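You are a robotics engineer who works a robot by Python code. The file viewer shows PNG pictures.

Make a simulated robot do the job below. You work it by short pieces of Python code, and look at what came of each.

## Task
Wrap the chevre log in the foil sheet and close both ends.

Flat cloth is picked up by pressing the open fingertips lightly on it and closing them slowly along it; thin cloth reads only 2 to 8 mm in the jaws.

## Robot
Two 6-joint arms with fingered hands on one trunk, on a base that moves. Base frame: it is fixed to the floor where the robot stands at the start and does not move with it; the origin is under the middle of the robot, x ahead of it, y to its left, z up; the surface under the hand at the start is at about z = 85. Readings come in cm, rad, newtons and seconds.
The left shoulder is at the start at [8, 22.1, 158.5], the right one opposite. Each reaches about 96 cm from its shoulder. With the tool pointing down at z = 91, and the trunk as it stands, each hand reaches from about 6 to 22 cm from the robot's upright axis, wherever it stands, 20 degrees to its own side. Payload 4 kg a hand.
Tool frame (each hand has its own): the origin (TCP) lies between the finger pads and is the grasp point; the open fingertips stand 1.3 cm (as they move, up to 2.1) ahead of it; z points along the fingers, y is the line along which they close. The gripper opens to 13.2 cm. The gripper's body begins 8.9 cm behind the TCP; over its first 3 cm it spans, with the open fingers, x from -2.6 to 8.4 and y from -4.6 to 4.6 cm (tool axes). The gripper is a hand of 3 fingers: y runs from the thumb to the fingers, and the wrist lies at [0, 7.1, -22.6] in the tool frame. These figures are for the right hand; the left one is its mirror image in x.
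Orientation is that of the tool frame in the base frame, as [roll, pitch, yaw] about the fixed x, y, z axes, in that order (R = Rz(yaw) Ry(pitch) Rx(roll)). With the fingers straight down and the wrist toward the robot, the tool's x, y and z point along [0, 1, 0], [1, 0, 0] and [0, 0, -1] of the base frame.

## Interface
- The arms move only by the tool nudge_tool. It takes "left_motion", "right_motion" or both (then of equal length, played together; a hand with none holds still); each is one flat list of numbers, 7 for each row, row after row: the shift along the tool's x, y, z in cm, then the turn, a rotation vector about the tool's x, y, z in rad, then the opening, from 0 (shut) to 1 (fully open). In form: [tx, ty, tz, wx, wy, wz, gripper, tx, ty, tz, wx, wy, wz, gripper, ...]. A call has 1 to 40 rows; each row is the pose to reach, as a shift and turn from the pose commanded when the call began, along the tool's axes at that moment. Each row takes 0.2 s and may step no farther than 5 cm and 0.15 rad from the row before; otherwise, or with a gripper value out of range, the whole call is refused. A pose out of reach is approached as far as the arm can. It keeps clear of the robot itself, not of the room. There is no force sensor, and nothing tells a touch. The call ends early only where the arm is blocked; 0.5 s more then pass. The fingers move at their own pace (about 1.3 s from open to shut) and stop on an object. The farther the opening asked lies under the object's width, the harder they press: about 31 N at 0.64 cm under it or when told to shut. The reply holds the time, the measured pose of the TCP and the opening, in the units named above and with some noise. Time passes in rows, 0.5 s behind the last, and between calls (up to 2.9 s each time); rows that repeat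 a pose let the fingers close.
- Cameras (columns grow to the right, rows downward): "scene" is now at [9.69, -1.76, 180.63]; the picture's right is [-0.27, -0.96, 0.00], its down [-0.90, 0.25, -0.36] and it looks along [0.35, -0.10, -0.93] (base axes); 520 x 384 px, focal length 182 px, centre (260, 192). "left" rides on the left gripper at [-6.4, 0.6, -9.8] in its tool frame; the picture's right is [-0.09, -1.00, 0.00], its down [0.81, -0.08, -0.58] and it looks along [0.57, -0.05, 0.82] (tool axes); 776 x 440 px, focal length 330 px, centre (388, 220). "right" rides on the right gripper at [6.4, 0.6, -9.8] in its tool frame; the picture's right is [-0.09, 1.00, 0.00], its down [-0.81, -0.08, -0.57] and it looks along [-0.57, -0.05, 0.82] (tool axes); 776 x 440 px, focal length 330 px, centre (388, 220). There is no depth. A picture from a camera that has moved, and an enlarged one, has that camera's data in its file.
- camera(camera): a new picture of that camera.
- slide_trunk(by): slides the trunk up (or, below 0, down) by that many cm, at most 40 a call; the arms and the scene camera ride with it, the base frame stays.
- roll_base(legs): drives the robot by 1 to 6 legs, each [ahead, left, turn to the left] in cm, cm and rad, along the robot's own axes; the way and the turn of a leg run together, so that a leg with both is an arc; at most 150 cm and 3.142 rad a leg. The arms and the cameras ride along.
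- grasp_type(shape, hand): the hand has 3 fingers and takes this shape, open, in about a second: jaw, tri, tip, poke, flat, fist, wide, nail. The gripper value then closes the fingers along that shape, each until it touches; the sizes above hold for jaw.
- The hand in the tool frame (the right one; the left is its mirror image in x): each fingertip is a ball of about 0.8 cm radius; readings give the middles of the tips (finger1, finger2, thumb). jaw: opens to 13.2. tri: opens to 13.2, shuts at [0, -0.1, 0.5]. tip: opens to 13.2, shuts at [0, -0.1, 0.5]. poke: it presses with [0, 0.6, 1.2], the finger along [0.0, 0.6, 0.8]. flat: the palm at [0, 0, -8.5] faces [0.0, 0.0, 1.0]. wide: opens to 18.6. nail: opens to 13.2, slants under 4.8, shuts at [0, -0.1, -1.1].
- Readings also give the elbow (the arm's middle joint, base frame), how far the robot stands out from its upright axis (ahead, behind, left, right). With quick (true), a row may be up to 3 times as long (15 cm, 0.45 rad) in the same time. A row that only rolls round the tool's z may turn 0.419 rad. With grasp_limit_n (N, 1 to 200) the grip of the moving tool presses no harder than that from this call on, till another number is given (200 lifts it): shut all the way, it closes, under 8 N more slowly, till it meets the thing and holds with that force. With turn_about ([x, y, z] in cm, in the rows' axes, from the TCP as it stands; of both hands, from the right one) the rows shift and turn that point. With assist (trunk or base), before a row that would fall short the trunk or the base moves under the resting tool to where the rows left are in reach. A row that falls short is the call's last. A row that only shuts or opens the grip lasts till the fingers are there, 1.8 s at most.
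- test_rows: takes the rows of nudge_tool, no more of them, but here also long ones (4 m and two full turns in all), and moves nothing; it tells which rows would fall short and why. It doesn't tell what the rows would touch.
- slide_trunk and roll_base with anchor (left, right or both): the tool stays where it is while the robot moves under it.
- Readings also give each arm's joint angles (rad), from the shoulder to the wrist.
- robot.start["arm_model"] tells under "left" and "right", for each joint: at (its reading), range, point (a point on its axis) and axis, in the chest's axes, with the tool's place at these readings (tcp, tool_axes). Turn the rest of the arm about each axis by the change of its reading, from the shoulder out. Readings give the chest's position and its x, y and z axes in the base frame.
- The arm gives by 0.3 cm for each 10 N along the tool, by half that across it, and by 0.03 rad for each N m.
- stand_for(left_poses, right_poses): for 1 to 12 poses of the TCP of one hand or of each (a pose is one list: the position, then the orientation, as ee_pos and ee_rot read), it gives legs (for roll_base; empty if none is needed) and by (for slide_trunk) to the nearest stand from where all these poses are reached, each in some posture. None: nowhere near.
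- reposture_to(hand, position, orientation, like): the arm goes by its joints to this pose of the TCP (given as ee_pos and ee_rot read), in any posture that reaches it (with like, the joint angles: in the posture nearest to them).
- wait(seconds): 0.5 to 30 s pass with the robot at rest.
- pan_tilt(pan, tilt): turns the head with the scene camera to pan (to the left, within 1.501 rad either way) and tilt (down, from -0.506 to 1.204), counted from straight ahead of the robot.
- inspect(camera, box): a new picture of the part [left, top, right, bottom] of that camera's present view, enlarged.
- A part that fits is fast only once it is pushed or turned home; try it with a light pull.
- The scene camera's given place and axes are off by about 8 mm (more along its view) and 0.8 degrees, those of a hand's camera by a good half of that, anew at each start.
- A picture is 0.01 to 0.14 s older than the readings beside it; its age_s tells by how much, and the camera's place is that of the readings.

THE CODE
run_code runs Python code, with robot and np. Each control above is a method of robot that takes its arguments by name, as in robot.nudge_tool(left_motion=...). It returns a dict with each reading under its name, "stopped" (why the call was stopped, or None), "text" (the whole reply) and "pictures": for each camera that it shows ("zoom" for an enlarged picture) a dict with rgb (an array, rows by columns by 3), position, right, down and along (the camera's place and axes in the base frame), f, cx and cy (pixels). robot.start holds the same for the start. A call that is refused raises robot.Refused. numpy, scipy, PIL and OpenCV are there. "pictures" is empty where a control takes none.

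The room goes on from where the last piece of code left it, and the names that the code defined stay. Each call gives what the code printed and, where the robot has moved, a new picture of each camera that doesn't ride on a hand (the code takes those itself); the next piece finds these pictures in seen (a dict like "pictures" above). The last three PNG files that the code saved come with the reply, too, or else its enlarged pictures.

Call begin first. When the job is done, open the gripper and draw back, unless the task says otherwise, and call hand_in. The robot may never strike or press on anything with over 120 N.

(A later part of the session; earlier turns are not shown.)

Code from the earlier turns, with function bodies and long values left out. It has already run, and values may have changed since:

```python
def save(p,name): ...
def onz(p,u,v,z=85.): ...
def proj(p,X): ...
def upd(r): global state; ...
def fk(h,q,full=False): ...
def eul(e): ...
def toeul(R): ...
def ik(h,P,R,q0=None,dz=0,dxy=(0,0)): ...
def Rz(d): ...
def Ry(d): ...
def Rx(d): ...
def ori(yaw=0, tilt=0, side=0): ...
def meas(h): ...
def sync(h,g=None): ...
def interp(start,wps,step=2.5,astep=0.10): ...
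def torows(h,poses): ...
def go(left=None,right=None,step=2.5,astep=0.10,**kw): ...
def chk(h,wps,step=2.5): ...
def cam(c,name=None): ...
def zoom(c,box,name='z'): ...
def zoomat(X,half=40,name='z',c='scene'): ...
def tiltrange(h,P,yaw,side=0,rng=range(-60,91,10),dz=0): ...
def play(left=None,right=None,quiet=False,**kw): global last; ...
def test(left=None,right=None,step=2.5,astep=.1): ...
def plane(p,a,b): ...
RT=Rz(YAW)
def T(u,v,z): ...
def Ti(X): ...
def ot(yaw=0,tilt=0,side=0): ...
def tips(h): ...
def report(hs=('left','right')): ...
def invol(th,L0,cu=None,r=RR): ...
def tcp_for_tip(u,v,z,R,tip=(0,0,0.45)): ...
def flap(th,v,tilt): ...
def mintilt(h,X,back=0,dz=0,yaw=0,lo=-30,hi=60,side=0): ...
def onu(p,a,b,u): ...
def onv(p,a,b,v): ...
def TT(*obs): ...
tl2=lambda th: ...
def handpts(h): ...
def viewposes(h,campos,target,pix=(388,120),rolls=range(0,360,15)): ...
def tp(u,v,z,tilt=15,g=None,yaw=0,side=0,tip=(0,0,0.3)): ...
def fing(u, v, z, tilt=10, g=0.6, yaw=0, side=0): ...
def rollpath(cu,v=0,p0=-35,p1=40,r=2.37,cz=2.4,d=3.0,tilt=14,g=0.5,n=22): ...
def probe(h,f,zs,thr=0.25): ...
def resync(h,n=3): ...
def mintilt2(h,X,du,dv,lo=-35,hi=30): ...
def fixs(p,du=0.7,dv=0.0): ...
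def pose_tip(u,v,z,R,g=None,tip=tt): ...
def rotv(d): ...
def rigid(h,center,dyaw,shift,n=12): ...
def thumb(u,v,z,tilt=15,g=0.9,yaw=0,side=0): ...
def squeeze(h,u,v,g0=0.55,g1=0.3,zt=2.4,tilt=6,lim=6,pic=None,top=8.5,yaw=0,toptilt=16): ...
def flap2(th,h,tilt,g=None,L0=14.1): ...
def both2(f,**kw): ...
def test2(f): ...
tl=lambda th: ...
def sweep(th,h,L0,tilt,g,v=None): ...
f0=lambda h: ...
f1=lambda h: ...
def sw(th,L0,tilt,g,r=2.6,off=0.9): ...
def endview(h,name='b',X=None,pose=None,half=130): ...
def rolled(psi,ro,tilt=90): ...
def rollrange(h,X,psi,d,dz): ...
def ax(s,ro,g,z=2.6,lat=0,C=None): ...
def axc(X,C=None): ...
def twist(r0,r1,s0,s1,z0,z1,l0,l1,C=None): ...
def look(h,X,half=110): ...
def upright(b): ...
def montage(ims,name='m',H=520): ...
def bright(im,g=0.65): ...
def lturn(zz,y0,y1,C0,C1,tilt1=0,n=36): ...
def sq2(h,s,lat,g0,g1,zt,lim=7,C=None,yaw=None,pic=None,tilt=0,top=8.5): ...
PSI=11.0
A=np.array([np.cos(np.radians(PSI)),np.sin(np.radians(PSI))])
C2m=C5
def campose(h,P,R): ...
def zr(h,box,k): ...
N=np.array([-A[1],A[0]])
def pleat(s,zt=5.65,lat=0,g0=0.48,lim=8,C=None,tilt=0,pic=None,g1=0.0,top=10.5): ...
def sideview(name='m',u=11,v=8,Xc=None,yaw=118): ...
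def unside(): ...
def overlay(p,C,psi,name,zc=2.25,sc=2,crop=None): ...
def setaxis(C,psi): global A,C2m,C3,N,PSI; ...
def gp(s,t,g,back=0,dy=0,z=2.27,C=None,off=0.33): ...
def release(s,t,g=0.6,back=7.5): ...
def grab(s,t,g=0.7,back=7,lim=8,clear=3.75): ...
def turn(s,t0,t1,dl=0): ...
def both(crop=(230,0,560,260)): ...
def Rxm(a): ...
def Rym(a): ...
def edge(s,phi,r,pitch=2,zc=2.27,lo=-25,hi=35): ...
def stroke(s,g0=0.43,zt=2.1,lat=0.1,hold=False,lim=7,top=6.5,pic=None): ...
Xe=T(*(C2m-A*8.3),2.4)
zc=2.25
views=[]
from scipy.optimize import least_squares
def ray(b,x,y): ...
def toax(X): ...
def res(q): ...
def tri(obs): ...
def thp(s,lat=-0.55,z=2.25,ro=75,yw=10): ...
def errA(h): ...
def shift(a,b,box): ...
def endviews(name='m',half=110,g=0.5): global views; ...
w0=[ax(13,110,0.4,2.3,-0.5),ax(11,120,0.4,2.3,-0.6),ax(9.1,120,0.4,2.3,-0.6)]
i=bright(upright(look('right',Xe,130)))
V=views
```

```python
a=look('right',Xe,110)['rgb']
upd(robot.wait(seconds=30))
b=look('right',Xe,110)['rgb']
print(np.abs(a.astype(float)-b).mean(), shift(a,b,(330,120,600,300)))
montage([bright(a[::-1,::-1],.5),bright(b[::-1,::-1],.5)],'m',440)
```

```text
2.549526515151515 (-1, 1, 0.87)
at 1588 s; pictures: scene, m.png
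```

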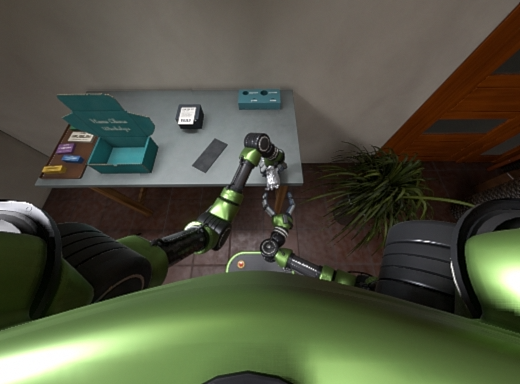

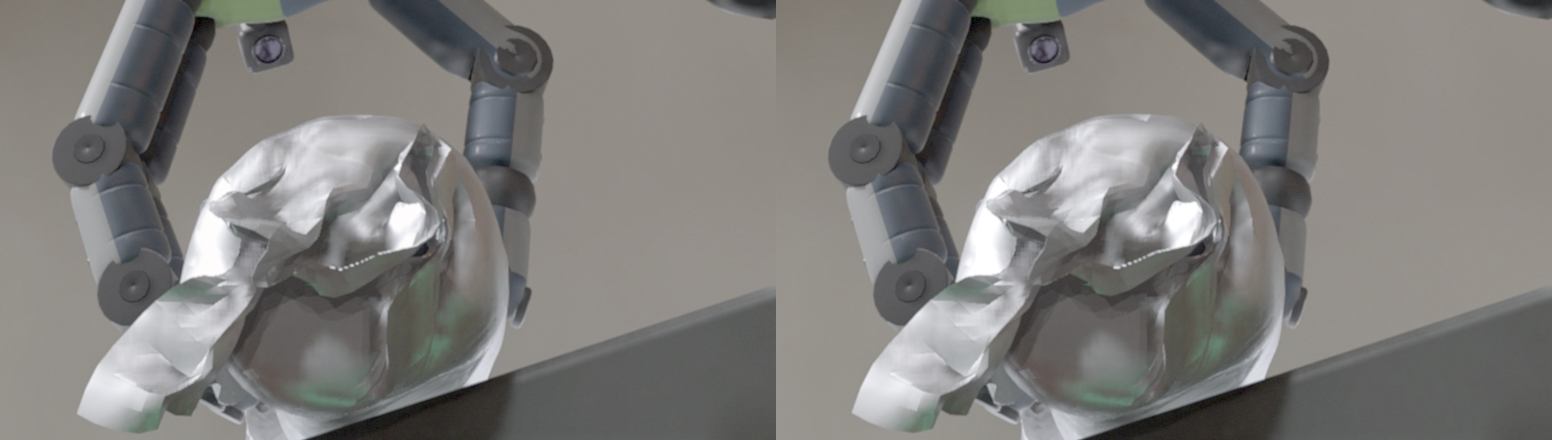

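```python
def thq(s,rad,ro=62,g=0.7,zc=2.25):
    R=rolled(PSI,ro); d=-(RT.T@R[:,1]); c=np.array([*(C2m-A*s),zc])+d*rad
    return pose_tip(c[0],c[1],c[2],R,g,tip=(0,-(0.7+6.75*g),0.5))
w=[ax(13.5,0,0.7,zc,0),thq(13,5.6),thq(9.4,5.6)]
assert test(right=w); go(right=w[:2],quiet=True); go(right=w[2:],step=0.9)
cam('right','r0')
w=[thq(9.4,3.5),thq(9.6,2.0),thq(9.55,0.6)]
assert test(right=w); go(right=w,step=0.45); cam('right','r1')
w=[thq(11,0.6),thq(13,3.0)]; assert test(right=w); go(right=w,step=0.6,quiet=True)
ORD=-1; endviews()
```

```text
right: T=[-4.46 -5.55  2.15] err=[-0.02 -0.11 -0.02] aerr=[-0.25  0.14 -0.03] gap=9.47 tips=[[-3.24, -9.56, 5.83], [-3.15, -10.73, 3.71], [-4.54, -0.66, -0.49]]
right: T=[-4.05 -9.84  4.53] err=[-0.04 -0.    0.01] aerr=[-0.35  0.01  0.05] gap=9.52 tips=[[-2.84, -13.84, 8.22], [-2.74, -15.02, 6.1], [-4.2, -4.92, 1.89]]
at 1614 s; pictures: scene, r0.png, r1.png, m.png
```

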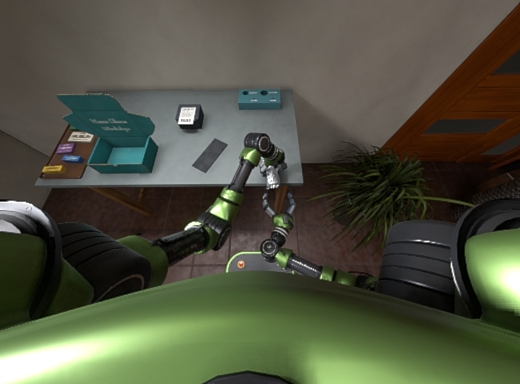

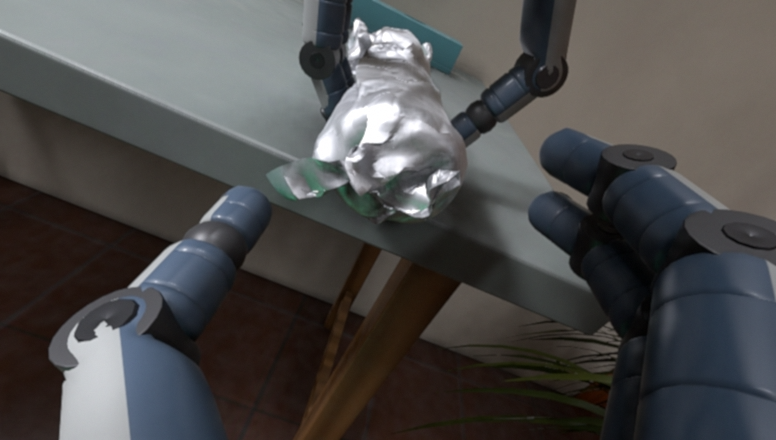

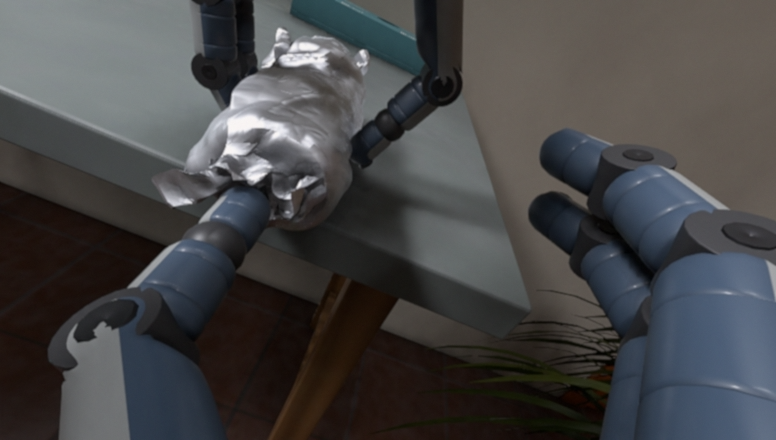

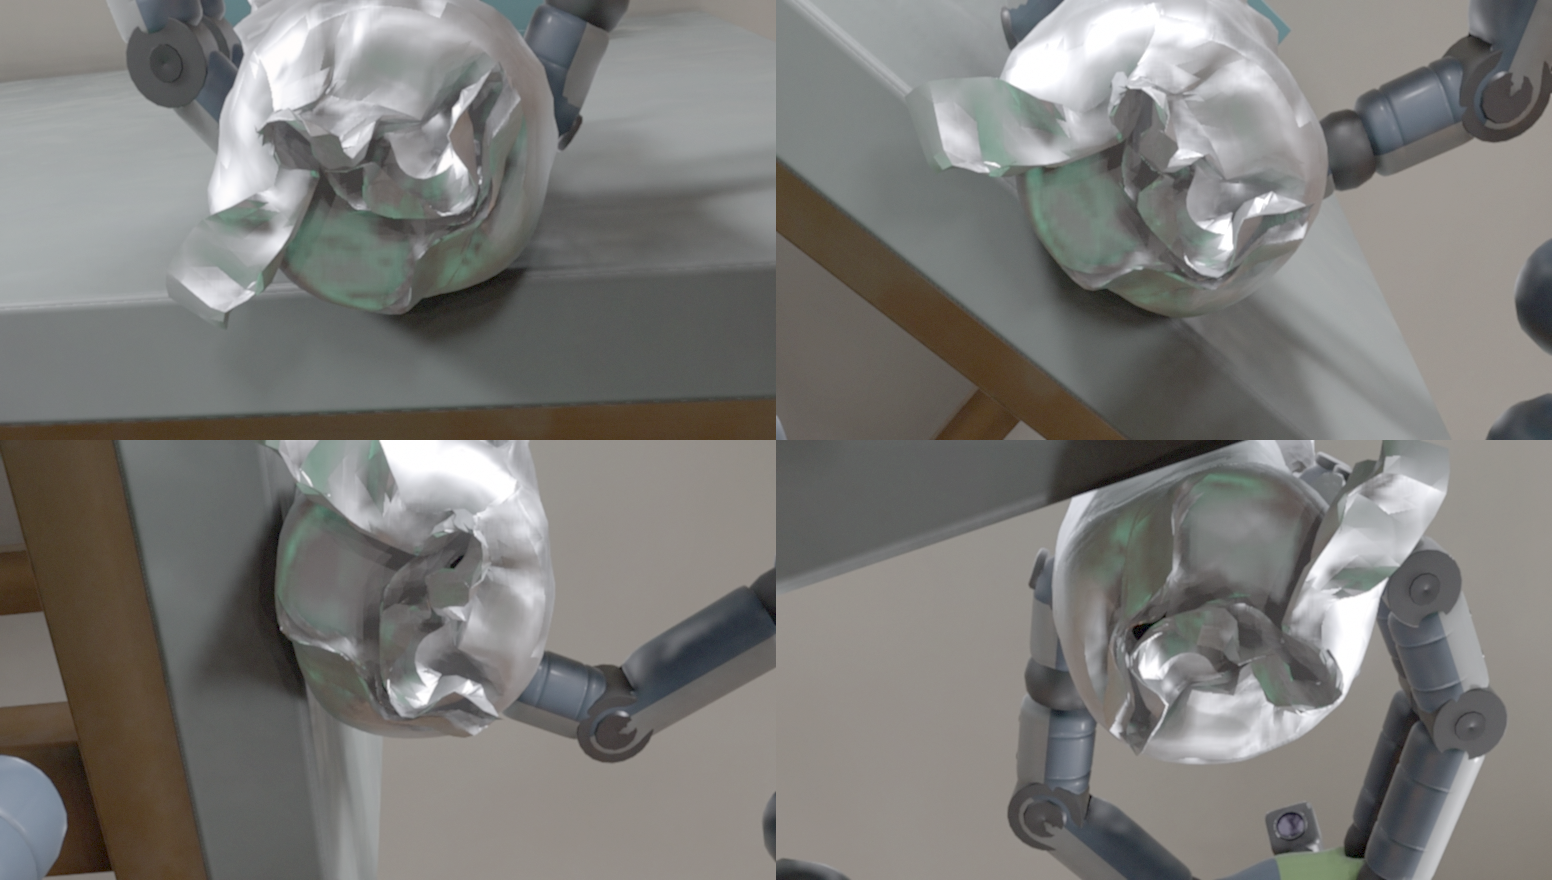

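```python
w=[ax(13.5,0,0.7,zc,0),thq(13,5.0,ro=95),thq(7.9,4.4,ro=95)]
assert test(right=w); go(right=w[:2],quiet=True); go(right=w[2:],step=0.9)
cam('right','r0')
w=[thq(7.9,4.0,ro=80),thq(7.9,3.6,ro=65),thq(7.9,3.35,ro=50),thq(8.0,3.2,ro=38)]
assert test(right=w); go(right=w,step=0.6,astep=0.08); cam('right','r1')
w=[thq(8.0,4.5,ro=38),thq(13,4.5,ro=38)]; assert test(right=w); go(right=w,step=0.7,quiet=True)
ORD=-1; endviews()
```

```text
right: T=[-2.63 -6.55  2.27] err=[ 0.16 -0.14  0.11] aerr=[-0.01 -0.13 -0.16] gap=9.52 tips=[[-1.27, -11.9, 3.09], [-1.34, -11.72, 0.67], [-2.85, -0.99, 2.75]]
right: T=[-2.72 -6.72  3.98] err=[ 0.13  0.05 -0.02] aerr=[0.04 0.02 0.29] gap=9.5 tips=[[-1.75, -8.91, 9.02], [-1.53, -10.84, 7.55], [-2.78, -3.28, -0.39]]
at 1642 s; pictures: scene, r0.png, r1.png, m.png
```

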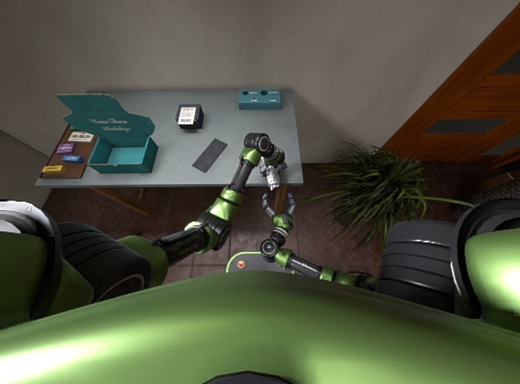

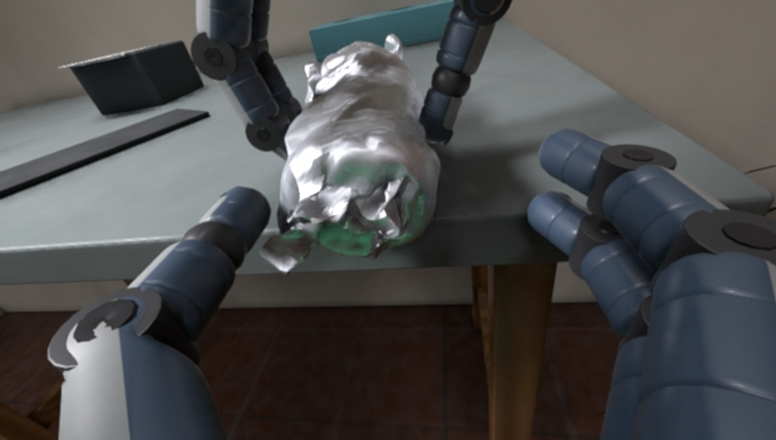

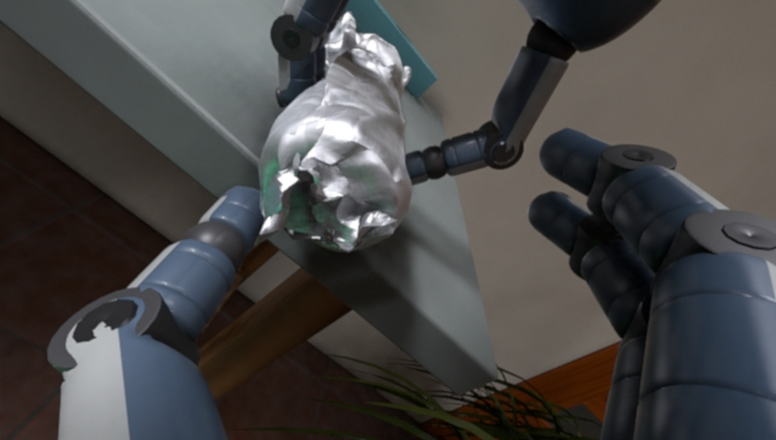

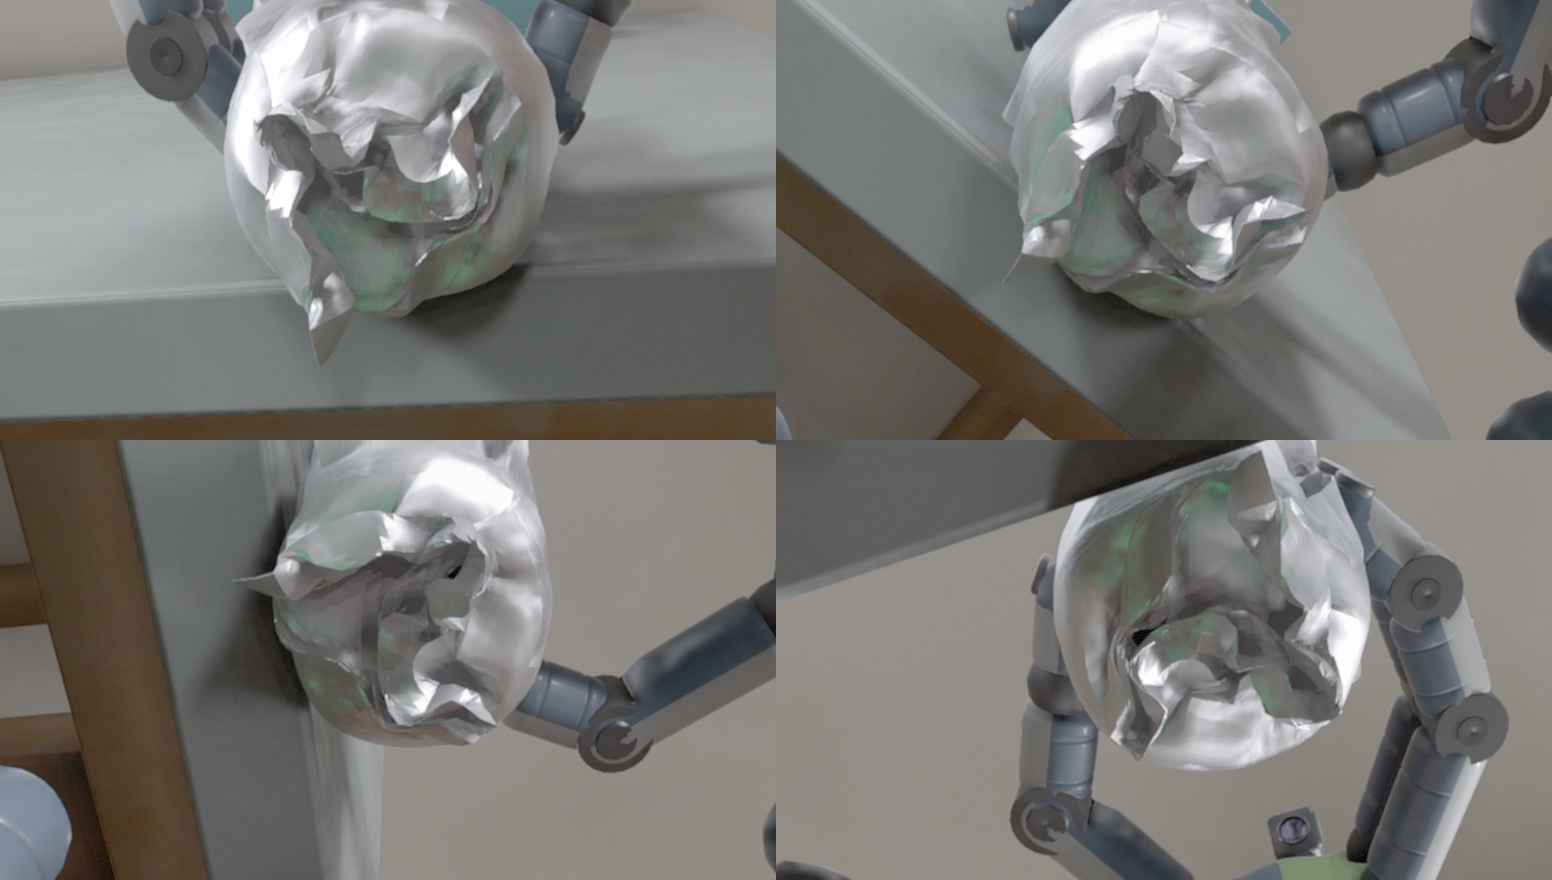

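```python
w=[ax(13.5,0,0.7,zc,0),thq(13,4.8,ro=22),thq(8.4,4.8,ro=22)]
assert test(right=w); go(right=w[:2],quiet=True); go(right=w[2:],step=0.9)
cam('right','r0')
w=[thq(8.4,3.2,ro=22),thq(8.9,2.2,ro=22),thq(9.1,1.1,ro=22)]
assert test(right=w); go(right=w,step=0.4); cam('right','r1')
w=[thq(10.5,1.6,ro=22),thq(13,3.5,ro=22)]; assert test(right=w); go(right=w,step=0.6,quiet=True)
ORD=1; endviews()
```

```text
right: T=[-3.32 -5.68  2.79] err=[ 0.07  0.01 -0.04] aerr=[ 0.16  0.14 -0.13] gap=9.5 tips=[[-2.54, -6.43, 8.27], [-2.3, -8.68, 7.38], [-3.13, -3.45, -2.38]]
right: T=[-3.97 -7.12  6.19] err=[-0.06  0.04 -0.07] aerr=[ 0.14  0.24 -0.31] gap=9.49 tips=[[-3.18, -7.86, 11.67], [-2.95, -10.11, 10.78], [-3.78, -4.91, 1.06]]
at 1668 s; pictures: scene, r0.png, r1.png, m.png
```

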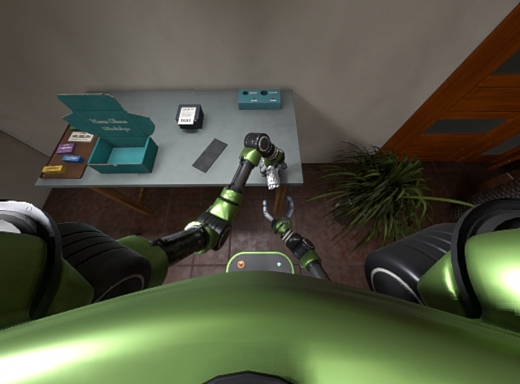

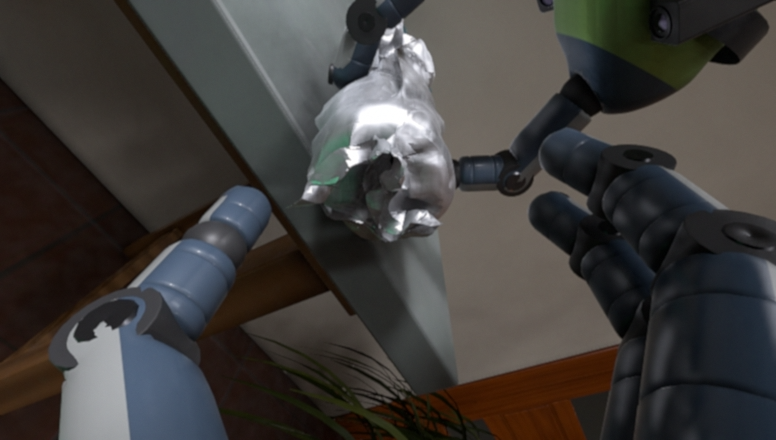

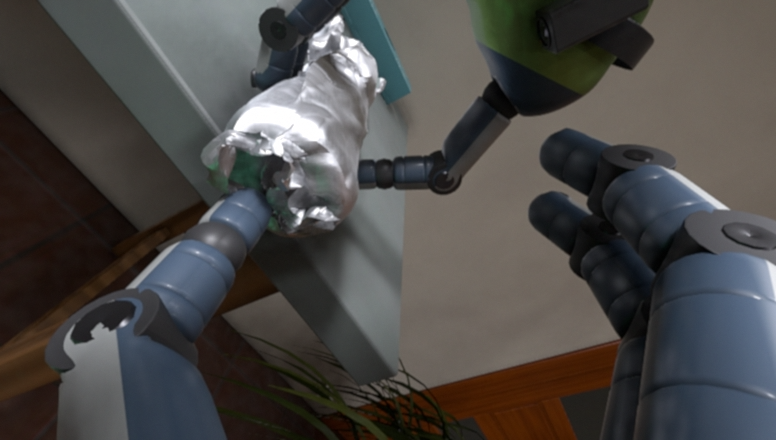

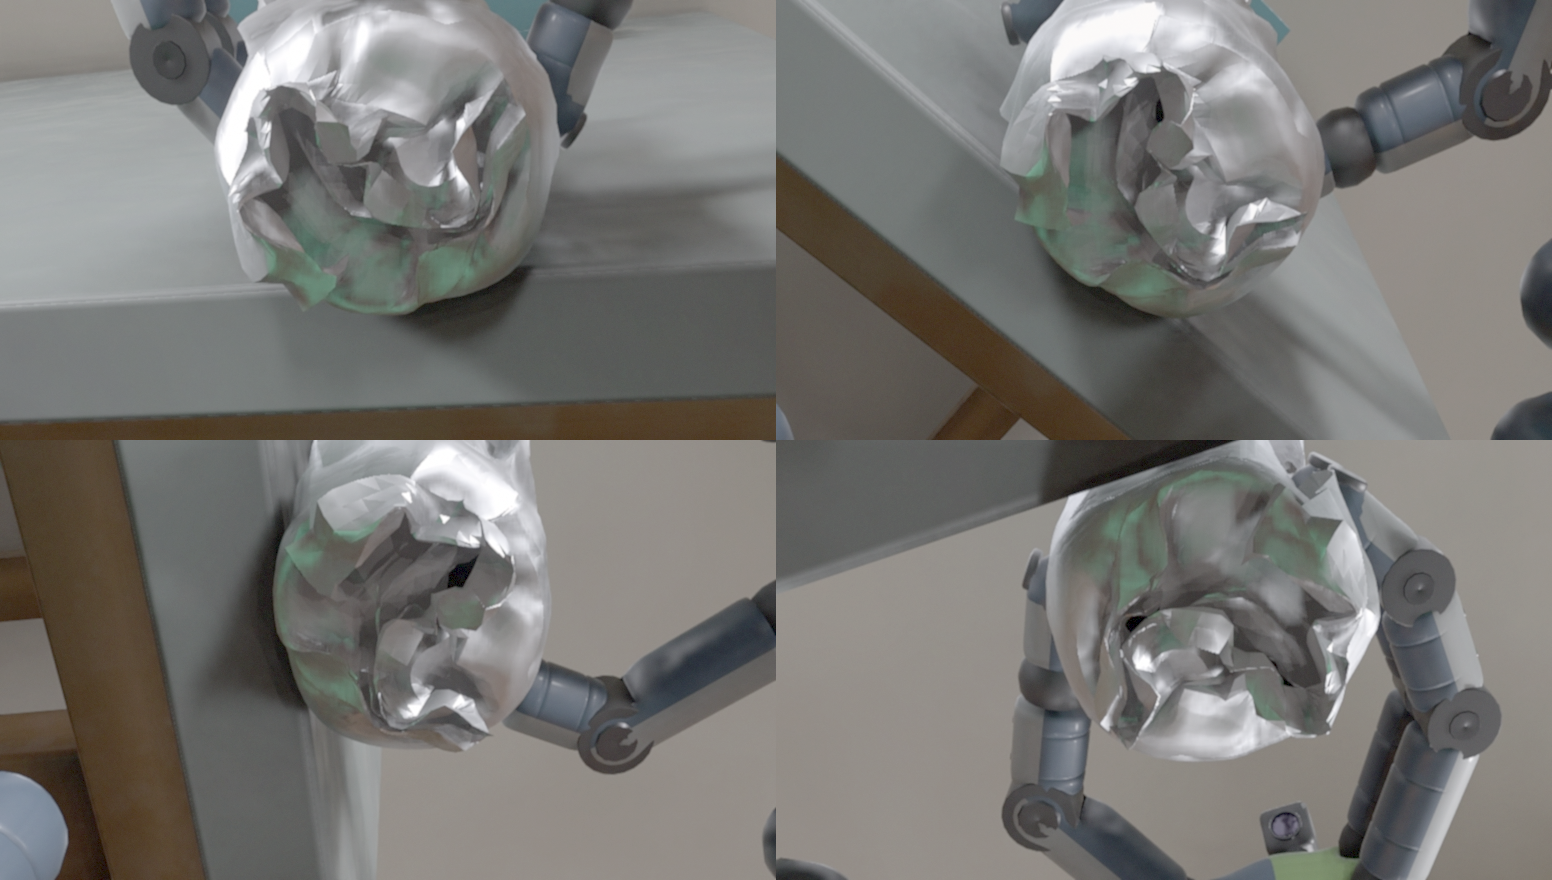

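```python
V=views
print('collar low',toax(tri([(V[0],338,282),(V[1],1062-776,225),(V[2],320,147)])))
print('collar top',toax(tri([(V[0],270,92),(V[1],1120-776,62),(V[2],480,75)])))
print('disc',toax(tri([(V[0],335,143),(V[1],1170-776,143),(V[2],460,168)])))
print('hole',toax(tri([(V[1],1160-776,110),(V[2],461,134),(V[3],1283-776,238)])))
print('bottom knob',toax(tri([(V[0],413,308),(V[1],1110-776,285),(V[2],286,200)])))
w0=[ax(13,100,0.48,2.35,0.1),ax(8.6,100,0.48,2.35,0.1)]
assert test(right=w0); go(right=w0,step=0.9,quiet=True); cam('right','r0')
w1=[ax(8.6,100-10*t,0.48*(1-t),2.35,0.1) for t in np.linspace(0,1,11)[1:]]
go(right=w1+[(None,None,0,3)],grasp_limit_n=12); report(['left'])
montage([bright(upright(look('right',Xe,130)))],'m',520); cam('left','l')
```

```text
collar low [8.13 1.2  0.97]
collar top [7.58 2.02 3.82]
disc [8.91 0.87 3.36]
hole [8.43 1.52 3.48]
bottom knob [ 7.22 -0.2   0.18]
right: T=[-3.66 -5.57  2.34] err=[-0.07 -0.19 -0.01] aerr=[-0.33  0.04 -0.45] gap=1.58 tips=[[-3.16, -6.77, 3.52], [-3.08, -6.84, 1.17], [-3.73, -4.78, 2.33]]
left: T=[ 3.88 -4.3   2.9 ] err=[-0.03  0.2   0.1 ] aerr=[ 0.38  0.45 -0.44] gap=4.69 tips=[[4.67, -0.96, 2.3], [2.27, -0.98, 2.34], [4.25, -7.33, 2.48]]
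at 1678 s; pictures: scene, r0.png, m.png, l.png
```

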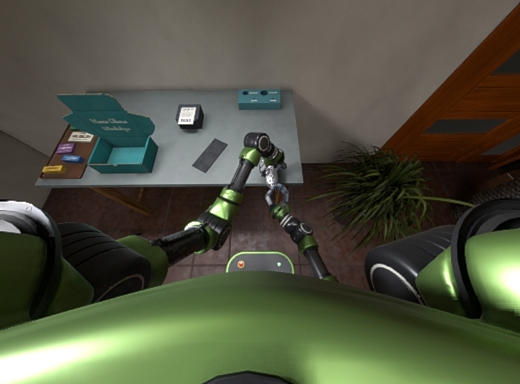

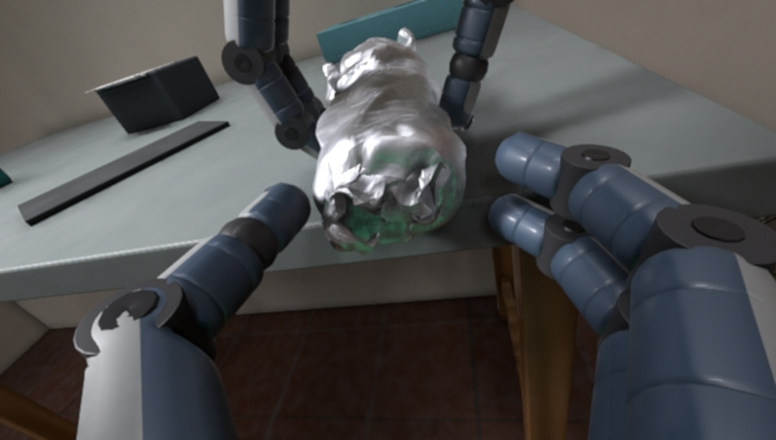

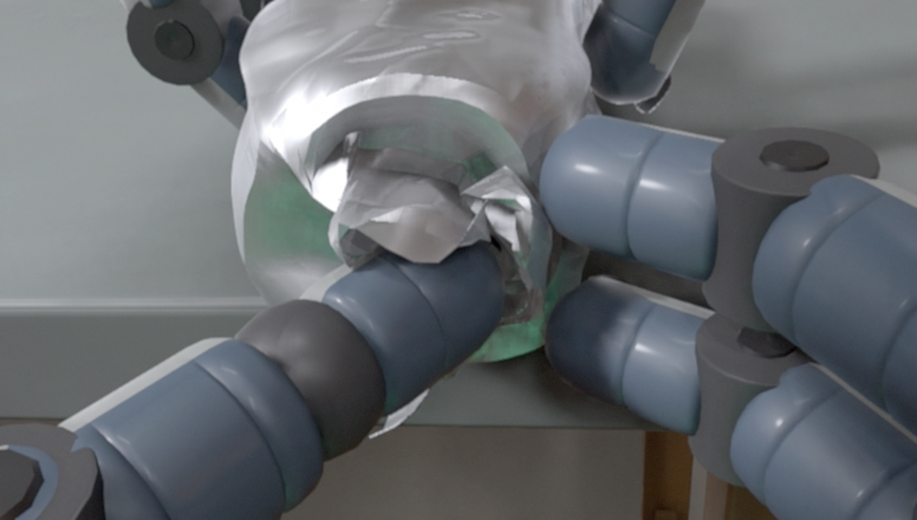

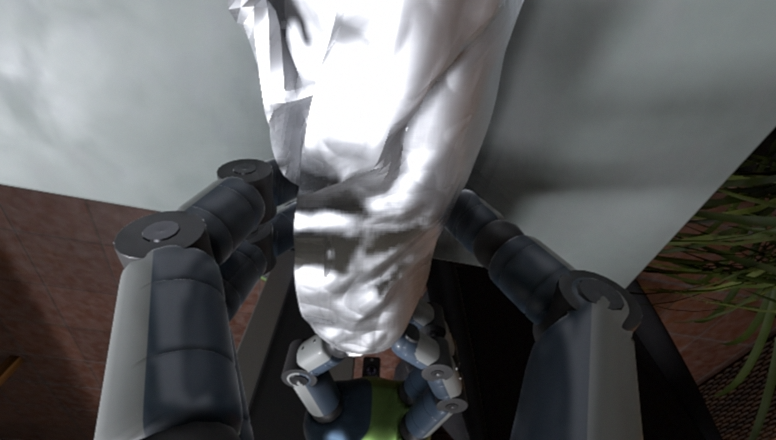

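```python
go(right=[ax(8.65,90,0.25,2.35,0.1)+(3,),ax(8.75,90,0.45,2.35,0.2)+(4,)])
cam('right','r0')
go(right=[ax(10.5,90,0.5,2.35,0.2)],step=0.5,quiet=True); cam('right','r1'); report(['left'])
ORD=-1; endviews()
```

```text
right: T=[-3.64 -5.33  2.46] err=[ 0.1  -0.03  0.11] aerr=[-0.11  0.12 -0.05] gap=5.85 tips=[[-2.6, -8.95, 3.66], [-2.54, -8.96, 1.28], [-3.77, -1.44, 2.37]]
left: T=[ 3.89 -4.43  2.79] err=[-0.02  0.07 -0.01] aerr=[ 0.11  0.3  -0.09] gap=4.71 tips=[[4.63, -1.12, 2.26], [2.26, -1.12, 2.22], [4.31, -7.53, 2.4]]
at 1691 s; pictures: scene, r0.png, r1.png, m.png
```

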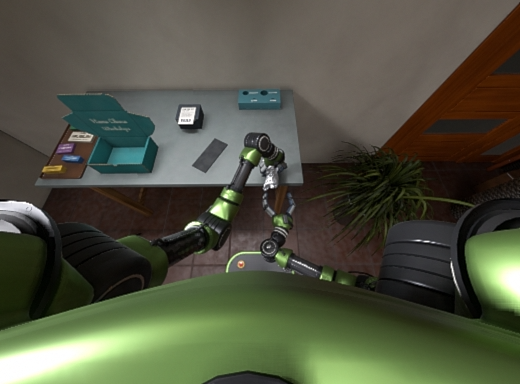

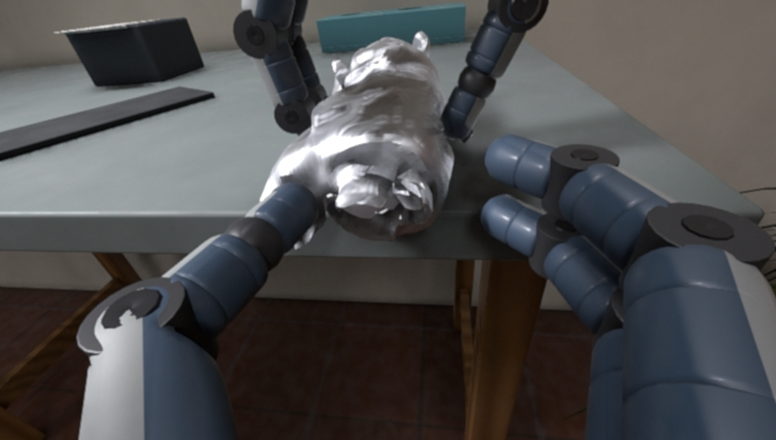

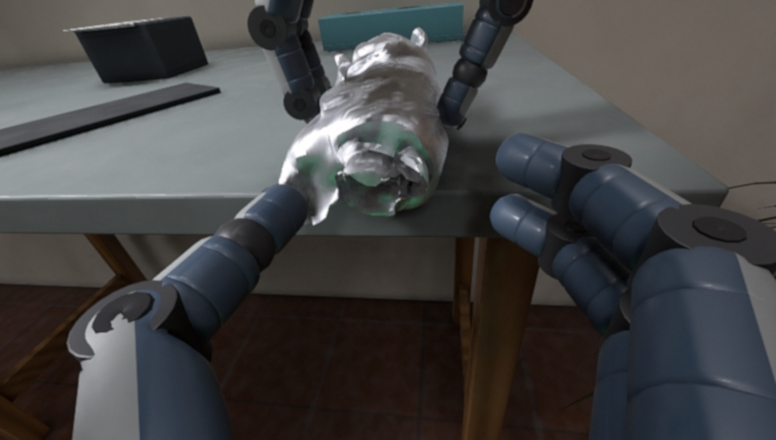

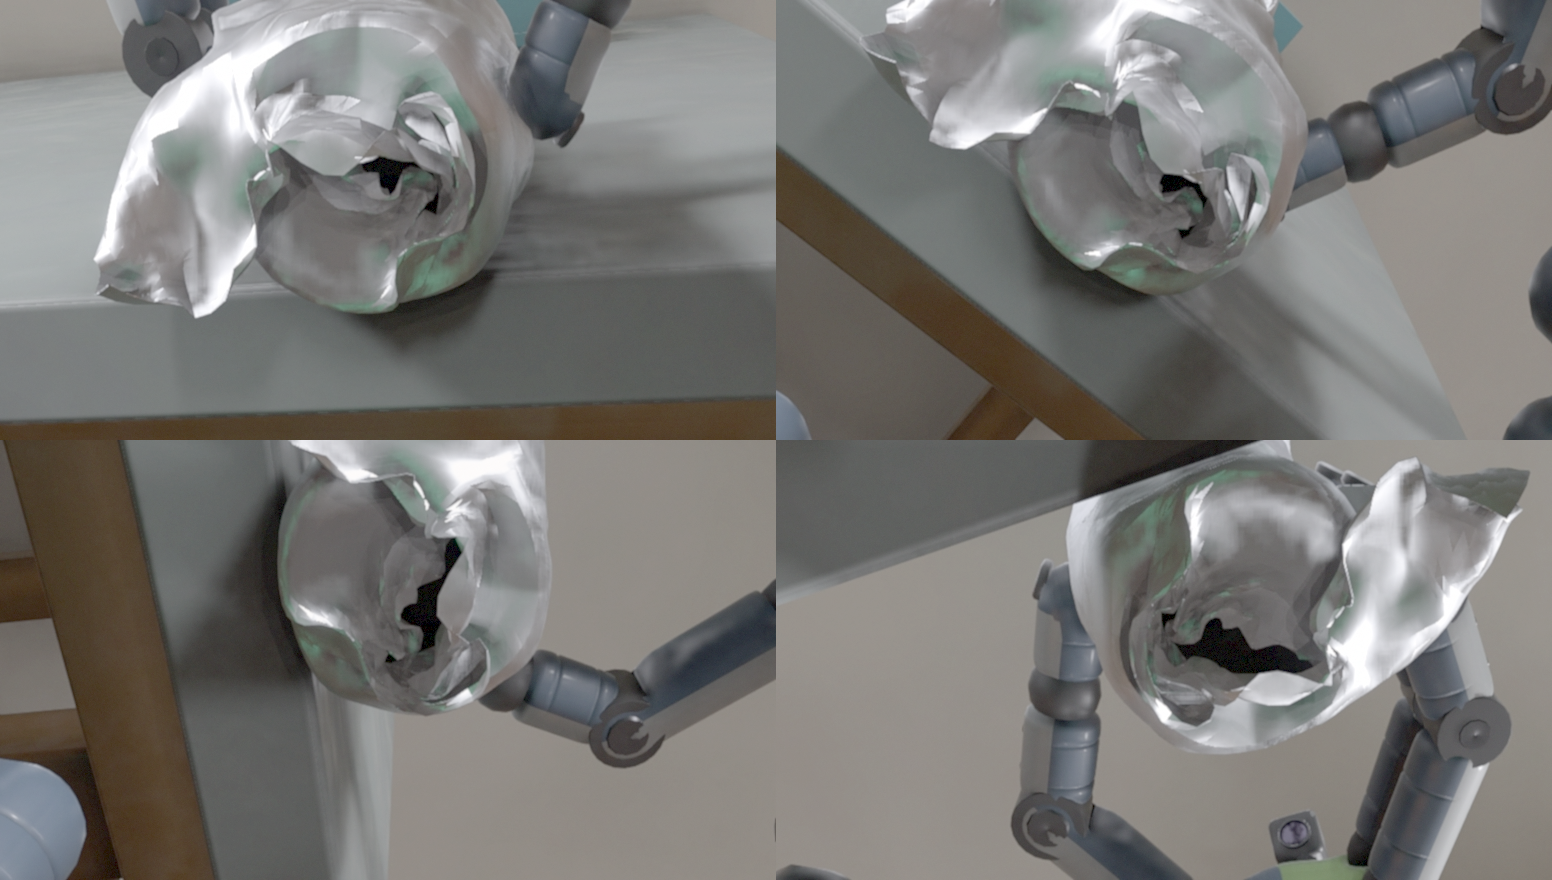

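```python
V=views
print('bottom knob',toax(tri([(V[0],397,303),(V[1],1088-776,268),(V[2],293,175)])))
print('top lip R',toax(tri([(V[0],385,160),(V[1],1200-776,168),(V[2],452,195),(V[3],1238-776,255)])))
print('wing tip',toax(tri([(V[0],98,295),(V[1],862-776,38),(V[3],1529-776,33)])))
print('wing near',toax(tri([(V[0],198,317),(V[1],935-776,147),(V[2],305,8),(V[3],1415-776,20)])))
print('right lip top',toax(tri([(V[0],432,95),(V[1],1240-776,155),(V[2],482,205)])))
print('lower lip tip',toax(tri([(V[0],402,176),(V[1],1178-776,200),(V[2],418,190),(V[3],1203-776,182)])))
# cap silhouette circle
rim={0:[(260,255),(290,292),(340,310),(470,270),(505,215)],1:[(1015-776,170),(1035-776,225),(1085-776,268),(1150-776,293),(1230-776,275)],2:[(283,90),(280,150),(310,205),(380,265),(450,268)],3:[(1200-776,40),(1270-776,22),(1330-776,55),(1180-776,305),(1120-776,245)]}
f2=least_squares(lambda q:res([*q,2.35]),[8,0,2.2]); print(f2.x,np.round(f2.fun,2))
zoomat(T(2,-5,3),30,'z'); p=robot.camera(camera='left')['pictures']['left']; overlay(p,C2m,PSI,'ol',crop=(170,0,610,440),sc=2)
```

```text
bottom knob [6.84 0.18 0.2 ]
top lip R [8.84 0.44 3.21]
wing tip [8.1  5.82 1.13]
wing near [8.67 3.9  0.78]
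right lip top [ 6.88 -0.72  3.77]
lower lip tip [7.31 0.08 2.46]
[6.99 0.64 2.28] [-0.06  0.08  0.05  0.33  0.49 -0.14 -0.19 -0.21  0.11  0.46 -0.14 -0.37 -0.58 -0.07  0.35  0.07  0.58  0.78  0.01 -0.45]
at 1691 s; pictures: z.png, ol.png
```

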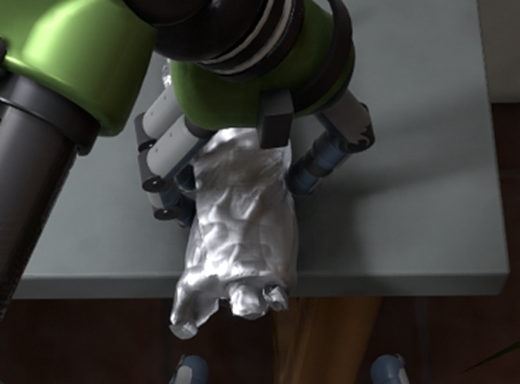

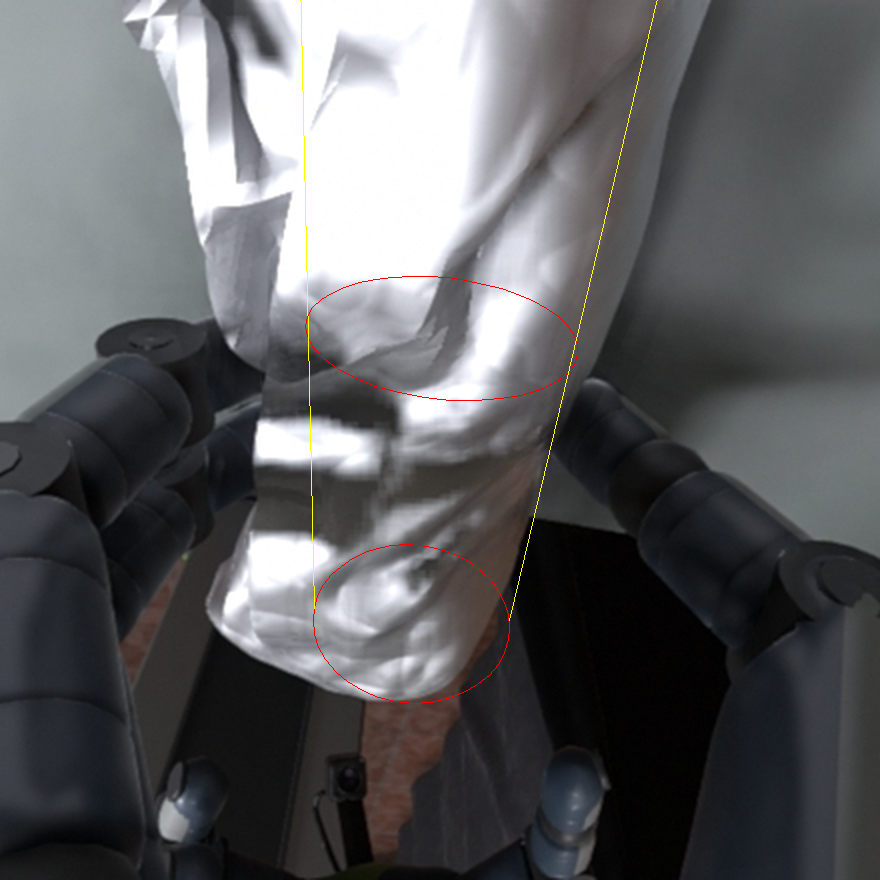

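```python
setaxis((5.40,-4.35),4.0)
w=[ax(13.5,0,0.7,zc,0),ax(13.5,70,0.7,zc,0),thq(13,4.6,ro=135,g=0.6),thq(7.0,4.3,ro=135,g=0.6)]
P,R,_=w[-1]; print('fingers',Ti(P+R@np.array([1.2,4.75,.5])),Ti(P+R@np.array([-1.2,4.75,.5])))
print(test(right=w))
w2=[thq(7.0,3.9,ro=120,g=0.6),thq(7.0,3.55,ro=105,g=0.6)]+[thq(7.0,3.45,ro=r,g=0.6) for r in (90,75,60,45,30,15,0)]
for x in w2:
    P,R,_=x; print(np.round(Ti(P+R@np.array([0,-4.75,.5])),1),np.round(Ti(P+R@np.array([-1.2,4.75,.5])),1))
```

```text
fingers [-1.27 -9.35 -0.58] [-1.39 -7.66 -2.28]
right hand would fall short: row 32, 33, 34, 35, 36, 37, 38, 39, 40 (row 32: joint 4 at its end (1 is at the shoulder); short by 0.2 cm and 0.873 rad; another posture of the arm reaches the last pose; with assist the robot looks for a place from which the rows are in reach)
right fingertips at the last pose, as now bent (base frame): [[28.3, -23.4, 84.0], [28.1, -21.7, 82.3], [27.0, -14.9, 90.8]]
False
[-1.8 -1.5  4.2] [-1.3 -9.1 -1.6]
[-1.8 -1.4  3.2] [ -1.2 -10.3  -0.4]
[-1.8 -1.4  2.2] [ -1.2 -10.9   1. ]
[-1.8 -1.5  1.4] [ -1.2 -11.    2.7]
[-1.8 -1.9  0.5] [ -1.2 -10.7   4.2]
[-1.8 -2.4 -0.2] [ -1.2 -10.    5.7]
[-1.7 -3.1 -0.7] [-1.3 -8.9  6.9]
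[-1.6 -3.9 -1.1] [-1.4 -7.6  7.8]
[-1.6 -4.8 -1.2] [-1.5 -6.   8.3]
at 1691 s; pictures: scene
```

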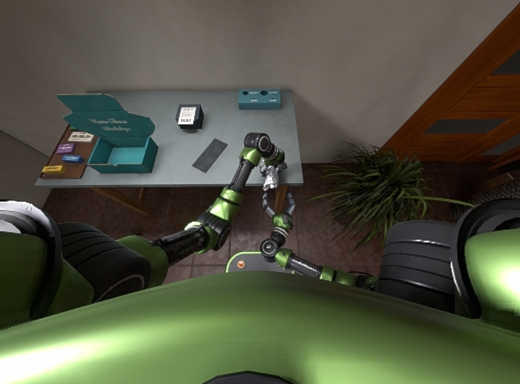

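```python
zc=2.25
w=[ax(13.5,-10,0.52,zc,0),ax(7.0,-10,0.52,zc,0)]
assert test(right=w); go(right=w[:1],quiet=True); go(right=w[1:],step=0.9,quiet=True); cam('right','r0')
w1=[ax(7.0,-10,0.44,zc,0)+(4,)]+[ax(7.0,r,0.43,zc,0.0) for r in range(-20,-121,-10)]
assert test(right=w1); go(right=w1,astep=0.1); report(['left']); cam('right','r1'); cam('left','l')
```

```text
right: T=[-1.87 -4.82  2.35] err=[0.16 0.05 0.1 ] aerr=[-0.19  0.11 -0.16] gap=5.68 tips=[[-1.58, -2.32, -0.49], [-1.63, -1.2, 1.59], [-1.2, -8.09, 4.28]]
left: T=[ 3.9  -4.41  2.82] err=[-0.02  0.09  0.02] aerr=[ 0.11  0.3  -0.09] gap=4.7 tips=[[4.63, -1.1, 2.29], [2.29, -1.21, 2.29], [4.31, -7.51, 2.43]]
at 1703 s; pictures: scene, r0.png, r1.png, l.png
```

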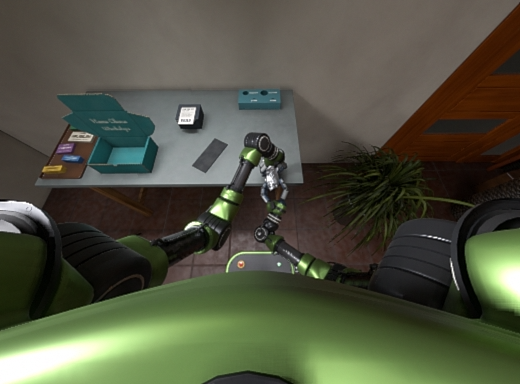

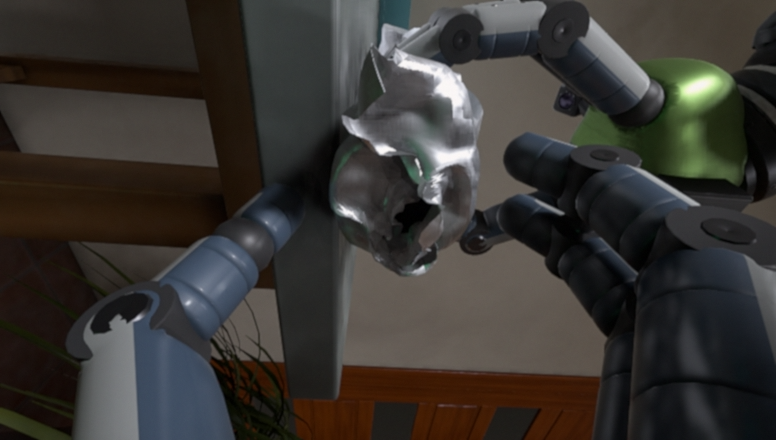

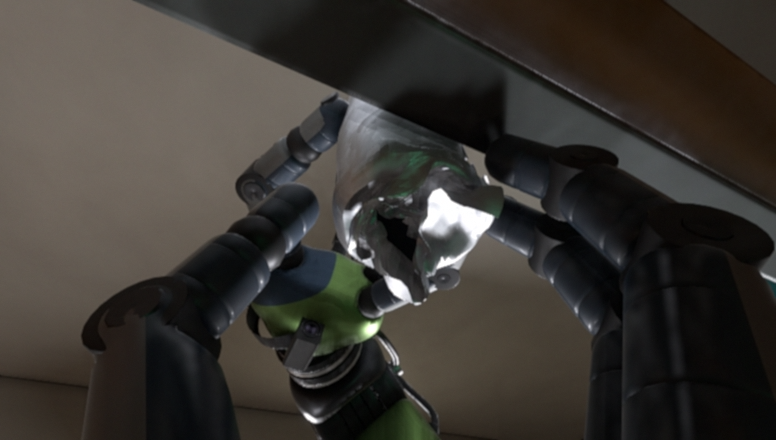

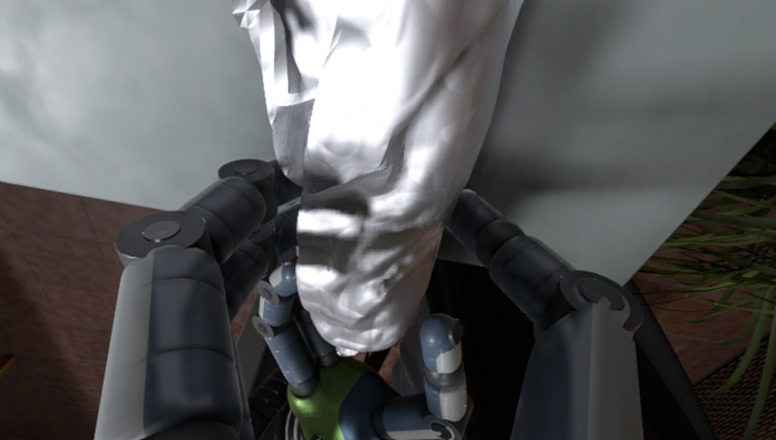

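```python
go(right=[(None,None,0.55,4)],quiet=True); go(right=[ax(13.5,-120,0.56,zc,0)],step=1.0,quiet=True)
ORD=1; endviews()
def iron(s,lat,z,ro=0,up=18):
    R=rolled(PSI,ro)@Rxm(-up); p=C2m-A*s+N*lat
    return pose_tip(p[0],p[1],z,R,None,tip=(0,2.42,1.6))
P,R,_=iron(10,0,3); print(np.round(RT.T@R,2))
for ro in (0,-30,-60,-90):
    for up in (18,10):
        print(ro,up,test(right=[ax(14,30,None,3,0),iron(13,0,5,ro,up),iron(8.3,0,5,ro,up),iron(8.3,0,0.5,ro,up)]))
```

```text
right hand would fall short: row 3, 4, 5, 6 (row 3: the arm can't take that pose from this posture; short by 0.4 cm and 0.122 rad; another posture of the arm reaches the last pose; with assist the robot looks for a place from which the rows are in reach)
right fingertips at the last pose, as now bent (base frame): [[20.8, -24.8, 85.2], [20.9, -24.8, 82.8], [19.5, -14.0, 84.0]]
Traceback (most recent call last):
  File "code228", line 2, in <module>
    ORD=1; endviews()
           ~~~~~~~~^^
  File "code212", line 7, in endviews
    w=[ax(s,ro,0.7,z,lat)]; assert test(right=w); go(right=w,quiet=True); views.append(look('right',Xe,half))
                                   ~~~~^^^^^^^^^
AssertionError
at 1717 s; pictures: scene, 1757_zoom.png, 1761_zoom.png, 1765_zoom.png
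```

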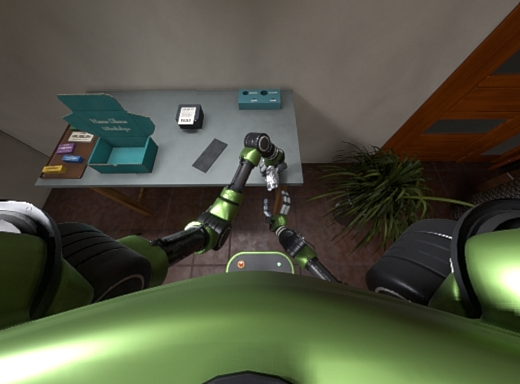

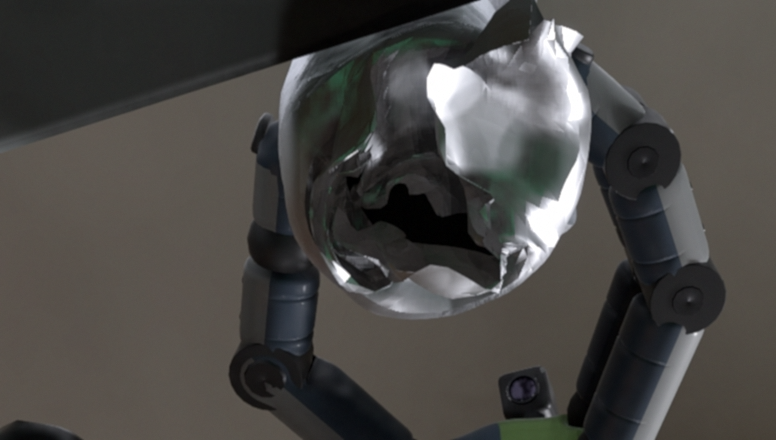

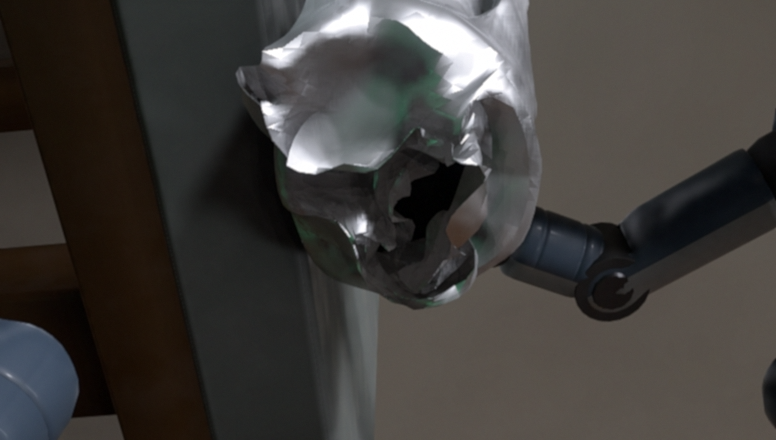

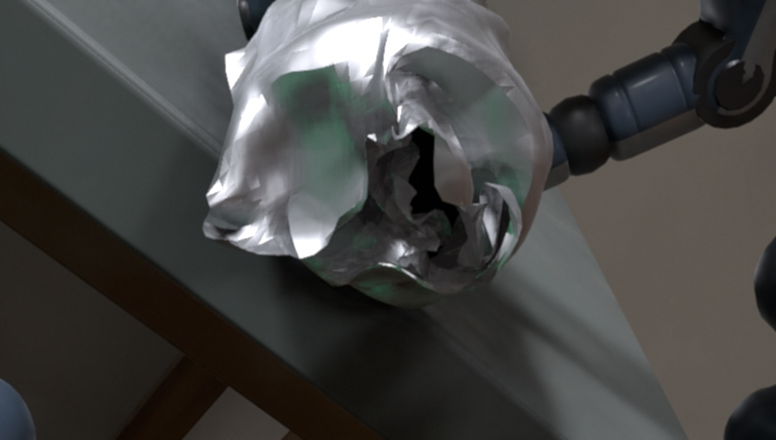

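```python
print(last['right_joint angles'])
def iron(s,lat,z,ro=0,up=18):
    R=rolled(PSI,ro)@Rxm(-up); p=C2m-A*s+N*lat
    return pose_tip(p[0],p[1],z,R,None,tip=(0,2.42,1.6))
P,R,_=iron(10,0,3); print(np.round(RT.T@R,2))
import io,contextlib
def qt(**k):
    f=io.StringIO()
    with contextlib.redirect_stdout(f): ok=test(**k)
    return ok, f.getvalue()[:170]
for ro in (0,-25,-50,-80):
    for up in (18,8):
        print(ro,up,qt(right=[ax(14,10,None,3,0),iron(13,0,5,ro,up),iron(8.3,0,5,ro,up),iron(8.3,0,0.5,ro,up)]))
```

```text
[-0.663, -0.593, 0.0, 1.85, -0.326, -0.166, 1.262]
[[-0.07 -0.31  0.95]
 [ 1.   -0.02  0.07]
 [ 0.    0.95  0.31]]
0 18 (True, '')
0 8 (True, '')
-25 18 (True, '')
-25 8 (True, '')
-50 18 (True, '')
-50 8 (True, '')
-80 18 (True, '')
-80 8 (True, '')
at 1720 s; pictures: scene
```

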